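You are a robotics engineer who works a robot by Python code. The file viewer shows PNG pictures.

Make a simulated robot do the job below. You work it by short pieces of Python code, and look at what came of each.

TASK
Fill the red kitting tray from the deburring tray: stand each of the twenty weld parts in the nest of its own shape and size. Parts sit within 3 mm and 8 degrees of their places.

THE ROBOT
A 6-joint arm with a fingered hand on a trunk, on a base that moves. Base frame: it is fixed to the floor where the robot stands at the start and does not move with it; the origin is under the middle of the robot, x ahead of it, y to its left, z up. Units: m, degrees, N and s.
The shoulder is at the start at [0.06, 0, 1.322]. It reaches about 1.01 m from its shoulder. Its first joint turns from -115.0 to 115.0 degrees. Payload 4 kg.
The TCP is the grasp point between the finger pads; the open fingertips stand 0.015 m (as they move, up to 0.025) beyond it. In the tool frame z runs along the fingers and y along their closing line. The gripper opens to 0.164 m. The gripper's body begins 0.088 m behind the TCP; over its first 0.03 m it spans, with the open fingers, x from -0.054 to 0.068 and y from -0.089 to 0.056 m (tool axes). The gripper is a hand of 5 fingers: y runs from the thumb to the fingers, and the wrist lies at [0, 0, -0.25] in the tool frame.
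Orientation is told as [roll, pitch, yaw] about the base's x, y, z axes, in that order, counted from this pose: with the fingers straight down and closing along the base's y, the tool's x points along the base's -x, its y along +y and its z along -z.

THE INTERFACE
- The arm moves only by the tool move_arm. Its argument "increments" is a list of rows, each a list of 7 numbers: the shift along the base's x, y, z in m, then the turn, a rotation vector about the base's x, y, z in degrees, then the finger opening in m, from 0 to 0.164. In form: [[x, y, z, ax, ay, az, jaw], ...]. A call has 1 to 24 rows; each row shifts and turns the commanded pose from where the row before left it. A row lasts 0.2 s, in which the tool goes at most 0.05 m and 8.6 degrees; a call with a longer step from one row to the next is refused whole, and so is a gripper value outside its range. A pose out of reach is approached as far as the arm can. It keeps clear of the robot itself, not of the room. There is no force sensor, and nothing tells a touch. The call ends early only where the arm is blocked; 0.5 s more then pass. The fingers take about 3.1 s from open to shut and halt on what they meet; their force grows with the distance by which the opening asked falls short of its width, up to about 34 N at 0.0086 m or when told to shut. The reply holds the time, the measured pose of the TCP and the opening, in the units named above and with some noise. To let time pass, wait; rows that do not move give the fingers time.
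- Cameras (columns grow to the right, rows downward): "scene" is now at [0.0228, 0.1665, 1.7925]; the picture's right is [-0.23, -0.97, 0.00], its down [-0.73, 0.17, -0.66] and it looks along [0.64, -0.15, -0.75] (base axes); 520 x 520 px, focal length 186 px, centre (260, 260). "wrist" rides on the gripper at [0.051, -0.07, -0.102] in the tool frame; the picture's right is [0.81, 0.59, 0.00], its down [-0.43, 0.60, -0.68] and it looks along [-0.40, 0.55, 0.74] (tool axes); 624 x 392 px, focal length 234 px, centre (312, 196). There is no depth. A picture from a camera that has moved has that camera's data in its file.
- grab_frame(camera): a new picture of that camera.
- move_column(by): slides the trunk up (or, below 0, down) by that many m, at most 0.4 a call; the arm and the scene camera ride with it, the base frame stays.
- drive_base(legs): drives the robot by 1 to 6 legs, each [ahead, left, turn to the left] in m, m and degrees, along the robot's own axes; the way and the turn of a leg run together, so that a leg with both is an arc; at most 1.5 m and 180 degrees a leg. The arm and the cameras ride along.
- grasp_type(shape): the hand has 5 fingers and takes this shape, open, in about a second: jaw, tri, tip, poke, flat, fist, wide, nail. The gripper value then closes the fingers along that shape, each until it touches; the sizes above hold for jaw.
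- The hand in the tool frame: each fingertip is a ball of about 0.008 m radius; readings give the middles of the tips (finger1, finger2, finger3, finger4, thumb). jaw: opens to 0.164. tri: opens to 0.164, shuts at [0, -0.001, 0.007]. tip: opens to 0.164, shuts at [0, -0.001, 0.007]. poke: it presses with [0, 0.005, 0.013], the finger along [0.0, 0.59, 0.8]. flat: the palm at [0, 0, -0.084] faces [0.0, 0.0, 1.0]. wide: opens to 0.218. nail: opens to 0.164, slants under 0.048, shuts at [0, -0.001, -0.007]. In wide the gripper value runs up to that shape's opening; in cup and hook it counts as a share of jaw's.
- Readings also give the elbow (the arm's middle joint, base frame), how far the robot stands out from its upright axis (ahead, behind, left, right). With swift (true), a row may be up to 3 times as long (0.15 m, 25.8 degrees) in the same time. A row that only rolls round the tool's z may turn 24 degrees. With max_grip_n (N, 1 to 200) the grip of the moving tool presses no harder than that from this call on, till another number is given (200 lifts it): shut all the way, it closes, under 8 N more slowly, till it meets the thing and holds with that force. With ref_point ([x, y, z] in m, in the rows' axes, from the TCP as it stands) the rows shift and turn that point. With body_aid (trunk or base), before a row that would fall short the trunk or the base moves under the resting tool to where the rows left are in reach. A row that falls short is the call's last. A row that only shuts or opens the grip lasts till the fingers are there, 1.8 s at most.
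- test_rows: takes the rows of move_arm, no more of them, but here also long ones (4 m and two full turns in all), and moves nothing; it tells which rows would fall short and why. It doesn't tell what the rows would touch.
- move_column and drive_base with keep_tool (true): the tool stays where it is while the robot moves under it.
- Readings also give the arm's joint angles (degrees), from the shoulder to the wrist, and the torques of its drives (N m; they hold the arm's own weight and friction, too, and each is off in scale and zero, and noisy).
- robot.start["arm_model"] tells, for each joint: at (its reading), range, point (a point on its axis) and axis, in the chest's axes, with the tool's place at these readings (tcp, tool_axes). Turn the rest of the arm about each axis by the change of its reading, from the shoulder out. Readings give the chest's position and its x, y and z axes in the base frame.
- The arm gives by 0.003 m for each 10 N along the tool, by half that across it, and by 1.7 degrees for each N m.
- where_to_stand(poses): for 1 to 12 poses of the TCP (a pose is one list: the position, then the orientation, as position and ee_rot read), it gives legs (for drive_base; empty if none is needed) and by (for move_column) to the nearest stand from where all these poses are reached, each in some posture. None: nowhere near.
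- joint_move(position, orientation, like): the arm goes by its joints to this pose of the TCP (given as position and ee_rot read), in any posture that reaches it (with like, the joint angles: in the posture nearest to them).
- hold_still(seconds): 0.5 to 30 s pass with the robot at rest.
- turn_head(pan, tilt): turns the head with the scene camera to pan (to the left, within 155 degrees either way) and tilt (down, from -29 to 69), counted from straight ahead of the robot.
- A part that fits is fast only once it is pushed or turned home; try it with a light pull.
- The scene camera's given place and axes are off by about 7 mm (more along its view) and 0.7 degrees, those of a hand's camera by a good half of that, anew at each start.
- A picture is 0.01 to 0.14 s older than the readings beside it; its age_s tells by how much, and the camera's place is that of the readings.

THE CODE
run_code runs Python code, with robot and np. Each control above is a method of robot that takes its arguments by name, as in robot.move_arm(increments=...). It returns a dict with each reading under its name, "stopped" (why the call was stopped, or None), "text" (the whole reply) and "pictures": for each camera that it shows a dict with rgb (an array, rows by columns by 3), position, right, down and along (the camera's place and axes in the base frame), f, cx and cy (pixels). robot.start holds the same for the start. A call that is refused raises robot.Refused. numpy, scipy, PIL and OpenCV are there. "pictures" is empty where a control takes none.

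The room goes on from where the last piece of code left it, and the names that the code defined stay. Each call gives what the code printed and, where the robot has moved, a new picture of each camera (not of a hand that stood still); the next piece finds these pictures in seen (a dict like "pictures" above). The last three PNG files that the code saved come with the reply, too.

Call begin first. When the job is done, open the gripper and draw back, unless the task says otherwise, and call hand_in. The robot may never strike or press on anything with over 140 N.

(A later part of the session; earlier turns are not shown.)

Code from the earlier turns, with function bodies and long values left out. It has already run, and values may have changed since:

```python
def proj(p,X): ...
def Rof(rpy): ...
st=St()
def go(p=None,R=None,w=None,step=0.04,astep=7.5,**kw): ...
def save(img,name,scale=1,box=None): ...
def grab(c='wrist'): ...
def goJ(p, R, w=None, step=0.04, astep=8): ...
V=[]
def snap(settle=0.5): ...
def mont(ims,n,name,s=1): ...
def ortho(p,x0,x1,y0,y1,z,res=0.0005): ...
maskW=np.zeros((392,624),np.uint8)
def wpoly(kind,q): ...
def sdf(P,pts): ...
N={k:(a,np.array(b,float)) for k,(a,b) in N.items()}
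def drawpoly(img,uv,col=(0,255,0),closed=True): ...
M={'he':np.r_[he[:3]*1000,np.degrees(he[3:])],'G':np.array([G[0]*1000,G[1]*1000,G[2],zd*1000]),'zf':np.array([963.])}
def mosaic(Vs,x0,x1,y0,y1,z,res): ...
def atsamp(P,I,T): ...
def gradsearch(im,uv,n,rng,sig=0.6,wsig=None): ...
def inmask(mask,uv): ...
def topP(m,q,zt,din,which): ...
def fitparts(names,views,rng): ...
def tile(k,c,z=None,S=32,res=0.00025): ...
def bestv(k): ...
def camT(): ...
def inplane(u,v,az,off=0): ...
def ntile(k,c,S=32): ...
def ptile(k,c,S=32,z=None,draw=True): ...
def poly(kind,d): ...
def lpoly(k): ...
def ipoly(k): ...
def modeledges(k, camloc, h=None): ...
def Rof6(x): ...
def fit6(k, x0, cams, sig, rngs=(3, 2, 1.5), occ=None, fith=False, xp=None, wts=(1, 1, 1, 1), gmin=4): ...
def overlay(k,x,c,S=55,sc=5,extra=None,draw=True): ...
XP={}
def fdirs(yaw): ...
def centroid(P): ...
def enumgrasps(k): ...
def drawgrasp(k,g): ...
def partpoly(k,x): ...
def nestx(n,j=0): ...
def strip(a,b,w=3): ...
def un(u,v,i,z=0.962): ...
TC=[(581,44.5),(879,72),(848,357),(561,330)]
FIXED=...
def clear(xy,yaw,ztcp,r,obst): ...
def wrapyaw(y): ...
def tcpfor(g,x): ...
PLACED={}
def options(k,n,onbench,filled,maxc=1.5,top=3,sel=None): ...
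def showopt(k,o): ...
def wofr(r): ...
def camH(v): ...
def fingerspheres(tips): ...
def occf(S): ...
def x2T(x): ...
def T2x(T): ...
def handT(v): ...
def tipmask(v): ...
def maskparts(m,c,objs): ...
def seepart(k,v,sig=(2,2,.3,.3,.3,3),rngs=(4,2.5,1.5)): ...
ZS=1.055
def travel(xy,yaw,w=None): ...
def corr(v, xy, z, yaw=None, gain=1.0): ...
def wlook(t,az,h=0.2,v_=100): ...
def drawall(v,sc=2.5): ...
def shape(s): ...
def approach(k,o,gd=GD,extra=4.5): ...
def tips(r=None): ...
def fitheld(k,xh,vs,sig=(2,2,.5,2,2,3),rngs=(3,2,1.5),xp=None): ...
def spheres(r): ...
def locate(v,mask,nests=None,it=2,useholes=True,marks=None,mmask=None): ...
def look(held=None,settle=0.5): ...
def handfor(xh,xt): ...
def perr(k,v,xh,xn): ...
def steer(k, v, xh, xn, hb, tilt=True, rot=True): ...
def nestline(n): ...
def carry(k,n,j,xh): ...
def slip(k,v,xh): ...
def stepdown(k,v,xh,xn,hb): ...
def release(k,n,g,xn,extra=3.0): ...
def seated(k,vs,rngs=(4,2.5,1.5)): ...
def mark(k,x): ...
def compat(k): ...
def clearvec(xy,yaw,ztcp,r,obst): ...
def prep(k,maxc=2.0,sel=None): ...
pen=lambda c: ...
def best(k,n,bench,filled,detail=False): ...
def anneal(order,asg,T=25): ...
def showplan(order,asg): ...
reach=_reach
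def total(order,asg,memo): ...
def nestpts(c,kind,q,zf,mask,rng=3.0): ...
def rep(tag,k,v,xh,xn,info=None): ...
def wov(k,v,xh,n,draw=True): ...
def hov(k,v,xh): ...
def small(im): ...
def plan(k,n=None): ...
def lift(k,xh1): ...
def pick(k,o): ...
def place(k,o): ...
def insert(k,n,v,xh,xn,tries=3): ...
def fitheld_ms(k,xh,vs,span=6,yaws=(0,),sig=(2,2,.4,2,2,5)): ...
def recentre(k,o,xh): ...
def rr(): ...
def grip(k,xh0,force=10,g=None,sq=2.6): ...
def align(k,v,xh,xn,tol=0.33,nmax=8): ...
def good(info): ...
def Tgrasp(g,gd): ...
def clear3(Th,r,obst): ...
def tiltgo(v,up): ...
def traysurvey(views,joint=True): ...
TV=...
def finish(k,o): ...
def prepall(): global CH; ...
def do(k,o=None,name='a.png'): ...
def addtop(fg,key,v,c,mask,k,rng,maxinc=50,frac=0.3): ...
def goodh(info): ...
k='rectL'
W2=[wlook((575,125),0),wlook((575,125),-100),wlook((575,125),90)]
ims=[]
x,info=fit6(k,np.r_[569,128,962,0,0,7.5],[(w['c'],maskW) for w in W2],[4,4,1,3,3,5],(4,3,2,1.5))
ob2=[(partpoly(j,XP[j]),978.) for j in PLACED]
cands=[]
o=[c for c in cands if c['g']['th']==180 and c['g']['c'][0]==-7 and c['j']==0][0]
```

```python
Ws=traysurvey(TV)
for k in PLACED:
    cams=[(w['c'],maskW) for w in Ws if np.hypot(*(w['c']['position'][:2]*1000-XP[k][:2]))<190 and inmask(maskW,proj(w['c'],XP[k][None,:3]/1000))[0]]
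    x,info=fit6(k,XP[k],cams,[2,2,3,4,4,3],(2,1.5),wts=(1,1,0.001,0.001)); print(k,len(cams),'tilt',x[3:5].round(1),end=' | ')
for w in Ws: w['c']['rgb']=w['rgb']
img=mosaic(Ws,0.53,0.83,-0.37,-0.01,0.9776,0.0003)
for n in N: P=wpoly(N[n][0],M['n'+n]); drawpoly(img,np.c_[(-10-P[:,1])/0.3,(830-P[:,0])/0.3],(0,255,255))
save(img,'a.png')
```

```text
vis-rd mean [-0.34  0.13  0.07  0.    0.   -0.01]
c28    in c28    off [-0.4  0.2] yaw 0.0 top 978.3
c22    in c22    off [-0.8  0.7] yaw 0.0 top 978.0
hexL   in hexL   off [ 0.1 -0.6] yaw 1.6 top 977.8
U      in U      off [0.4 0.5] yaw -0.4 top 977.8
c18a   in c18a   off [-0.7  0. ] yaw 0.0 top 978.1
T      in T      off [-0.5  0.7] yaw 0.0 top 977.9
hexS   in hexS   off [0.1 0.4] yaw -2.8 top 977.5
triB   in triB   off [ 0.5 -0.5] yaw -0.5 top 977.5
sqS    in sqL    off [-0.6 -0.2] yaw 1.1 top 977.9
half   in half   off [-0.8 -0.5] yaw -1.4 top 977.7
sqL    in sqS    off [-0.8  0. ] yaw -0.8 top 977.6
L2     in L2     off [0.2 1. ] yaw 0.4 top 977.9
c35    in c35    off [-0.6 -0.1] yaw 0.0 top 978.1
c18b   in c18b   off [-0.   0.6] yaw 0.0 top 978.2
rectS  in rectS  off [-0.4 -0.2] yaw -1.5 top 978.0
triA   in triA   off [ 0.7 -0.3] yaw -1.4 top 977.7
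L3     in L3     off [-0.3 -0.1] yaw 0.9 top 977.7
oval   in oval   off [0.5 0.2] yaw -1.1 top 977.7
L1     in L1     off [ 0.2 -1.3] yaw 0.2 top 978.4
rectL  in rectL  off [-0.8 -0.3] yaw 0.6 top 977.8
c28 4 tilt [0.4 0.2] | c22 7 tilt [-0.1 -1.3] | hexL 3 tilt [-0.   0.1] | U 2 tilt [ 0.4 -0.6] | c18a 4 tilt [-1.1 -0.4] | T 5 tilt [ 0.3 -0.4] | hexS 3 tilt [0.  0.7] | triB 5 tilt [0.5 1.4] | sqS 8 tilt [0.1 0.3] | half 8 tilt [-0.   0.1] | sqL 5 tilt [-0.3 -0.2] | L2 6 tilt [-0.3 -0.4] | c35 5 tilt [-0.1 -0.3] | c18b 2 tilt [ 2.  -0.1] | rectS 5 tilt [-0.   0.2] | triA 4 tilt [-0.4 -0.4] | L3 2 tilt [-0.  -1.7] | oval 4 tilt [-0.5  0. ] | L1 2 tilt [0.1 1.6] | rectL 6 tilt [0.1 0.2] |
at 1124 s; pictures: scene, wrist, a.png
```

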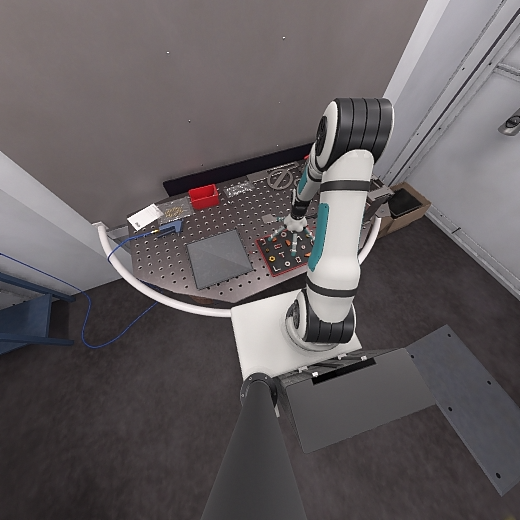

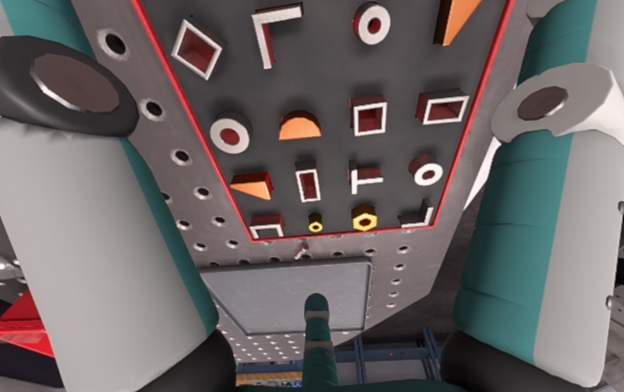

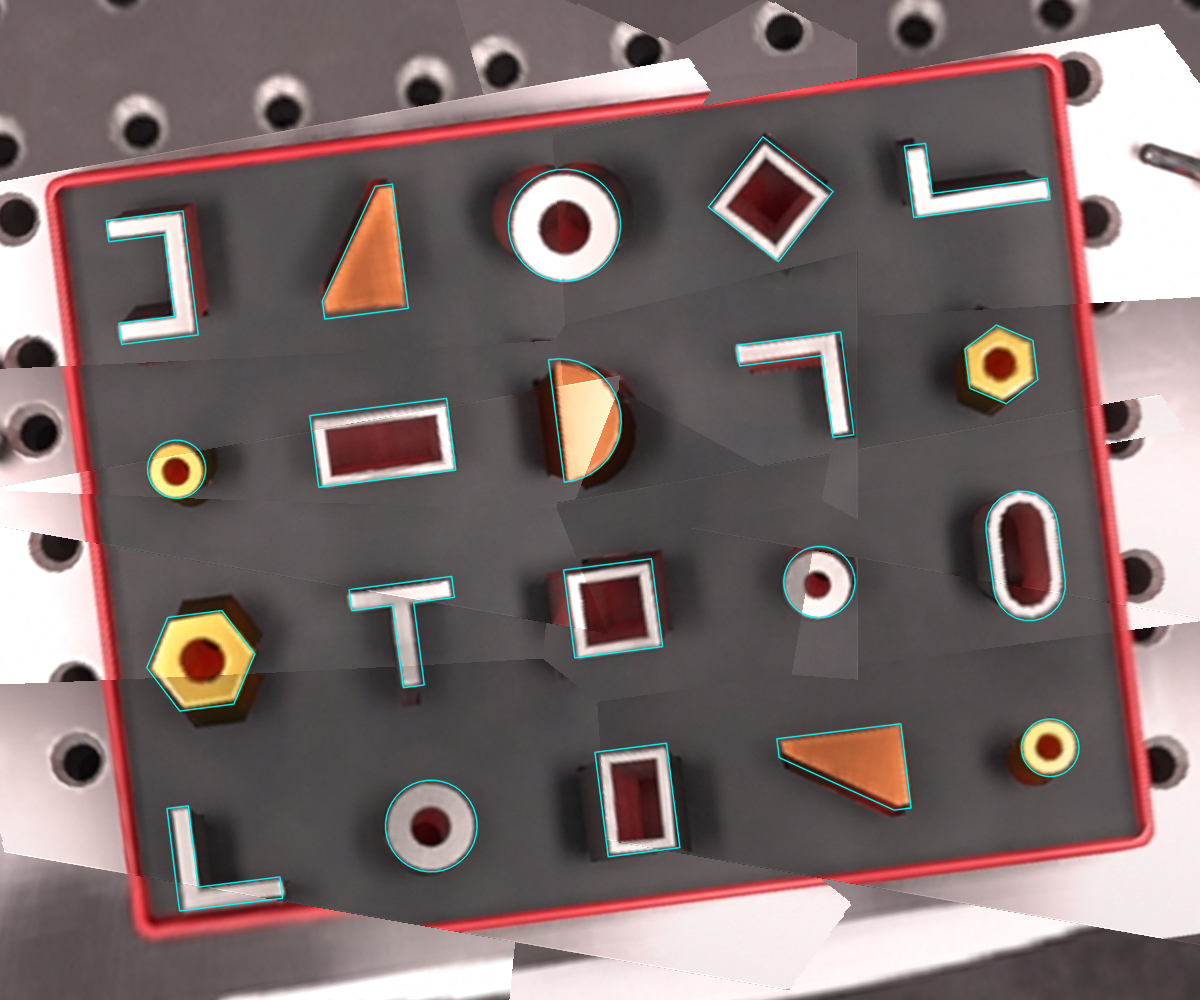

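```python
go(np.r_[st.p[:2],1.24],step=0.03); goJ([0.62,-0.05,1.26],Rof([0,0,-54])); v=snap(2.0)
save(v['rgb'][::-1,::-1],'a.png',2.5)
shape('jaw'); r=robot.drive_base(legs=[[-0.15,0,0]]); print(r['stopped']); r=robot.hold_still(seconds=3.0); print(r['position'],r['width'],r['shape'])
robot.turn_head(pan=-5,tilt=50); s=grab('scene'); save(s['rgb'][160:330,120:420],'b.png',5)
```

```text
None
[0.4678, -0.0516, 1.2628] 0.1635 jaw
at 1138 s; pictures: scene, wrist, a.png, b.png
```

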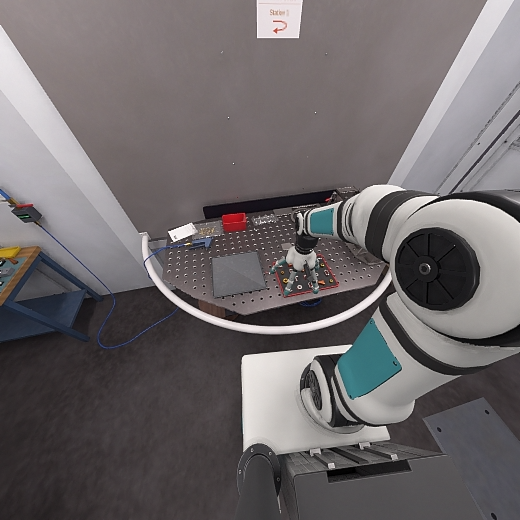

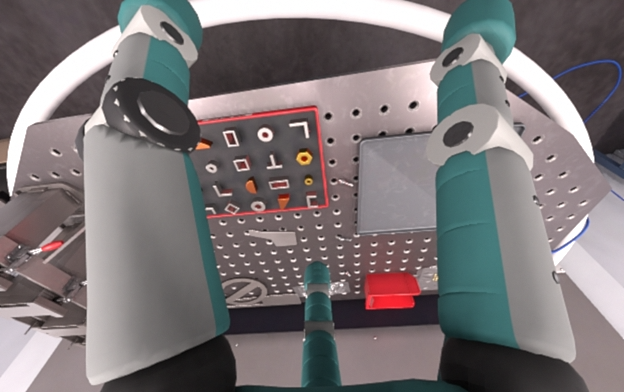

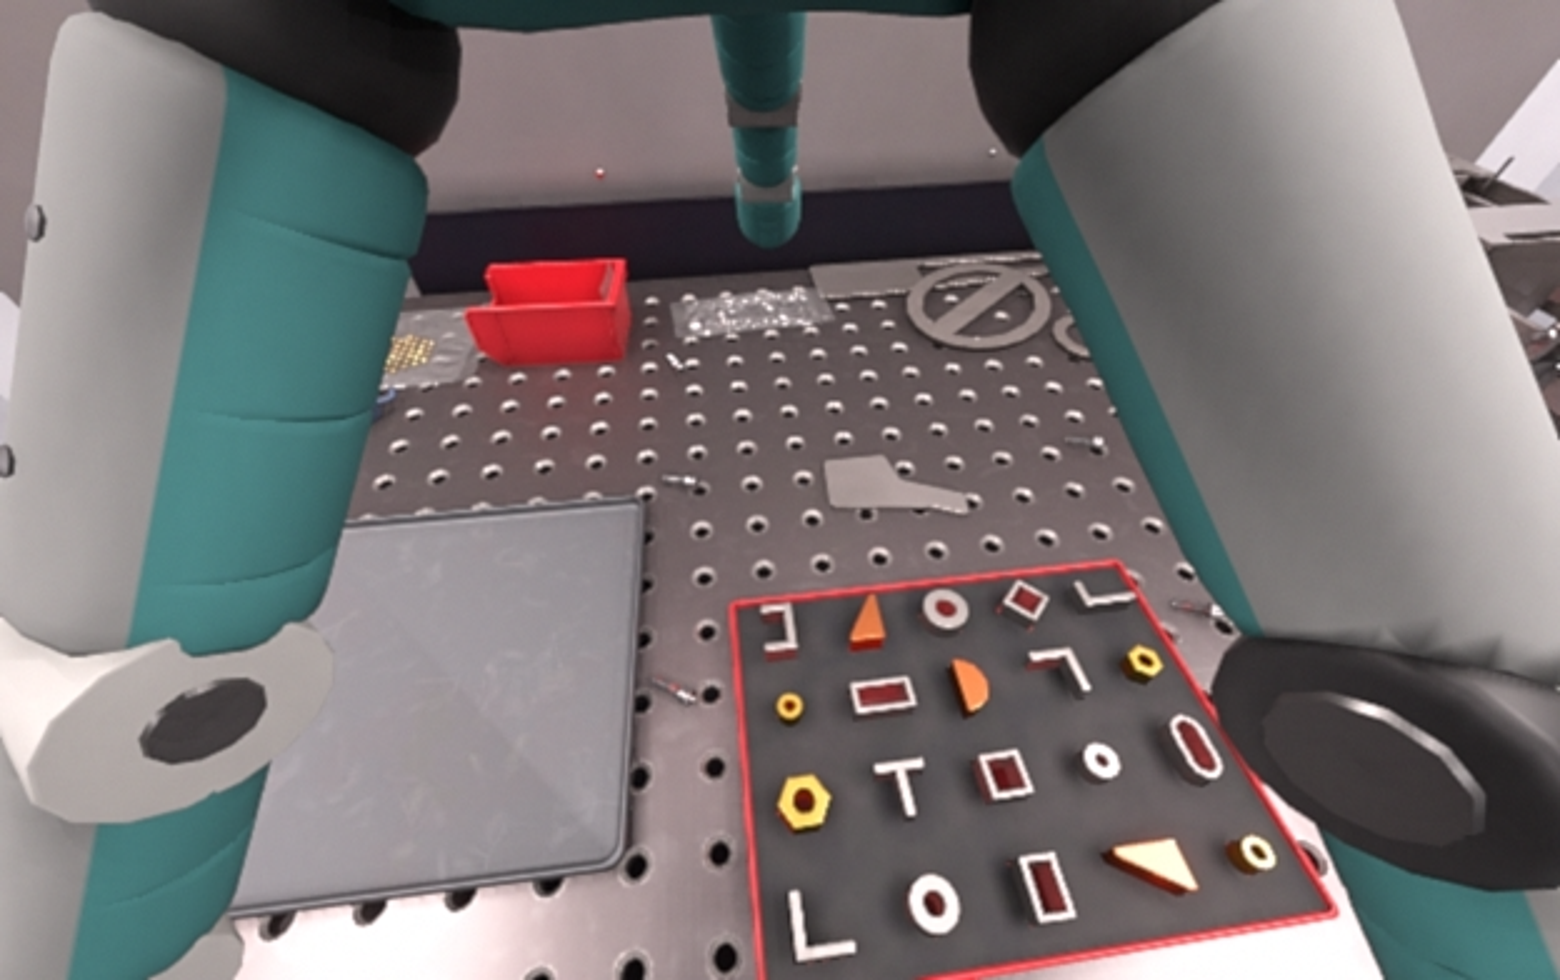

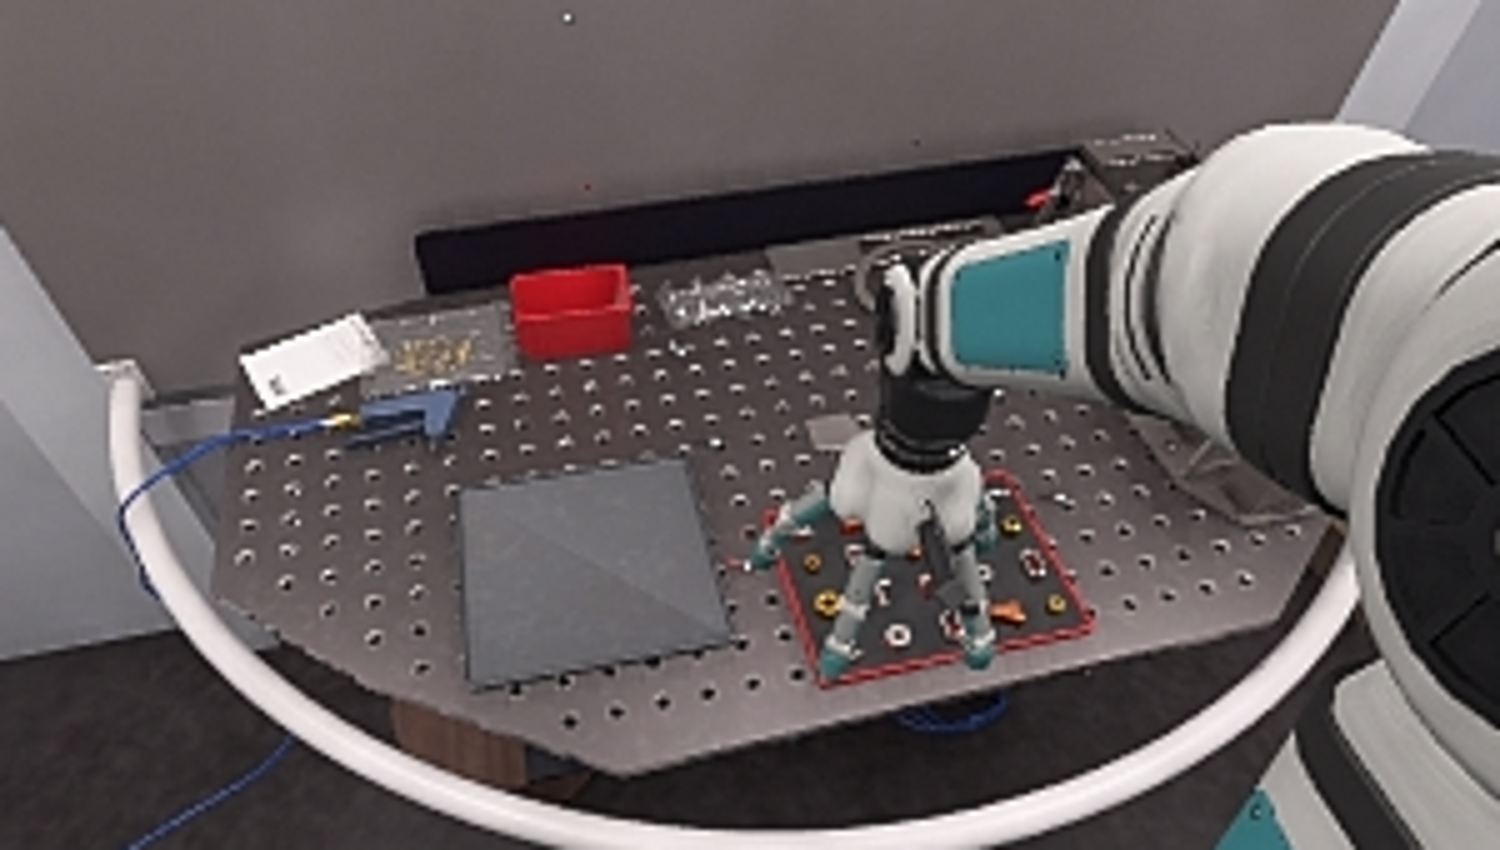

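Request:
hand_in()

```text
Handed in.
```

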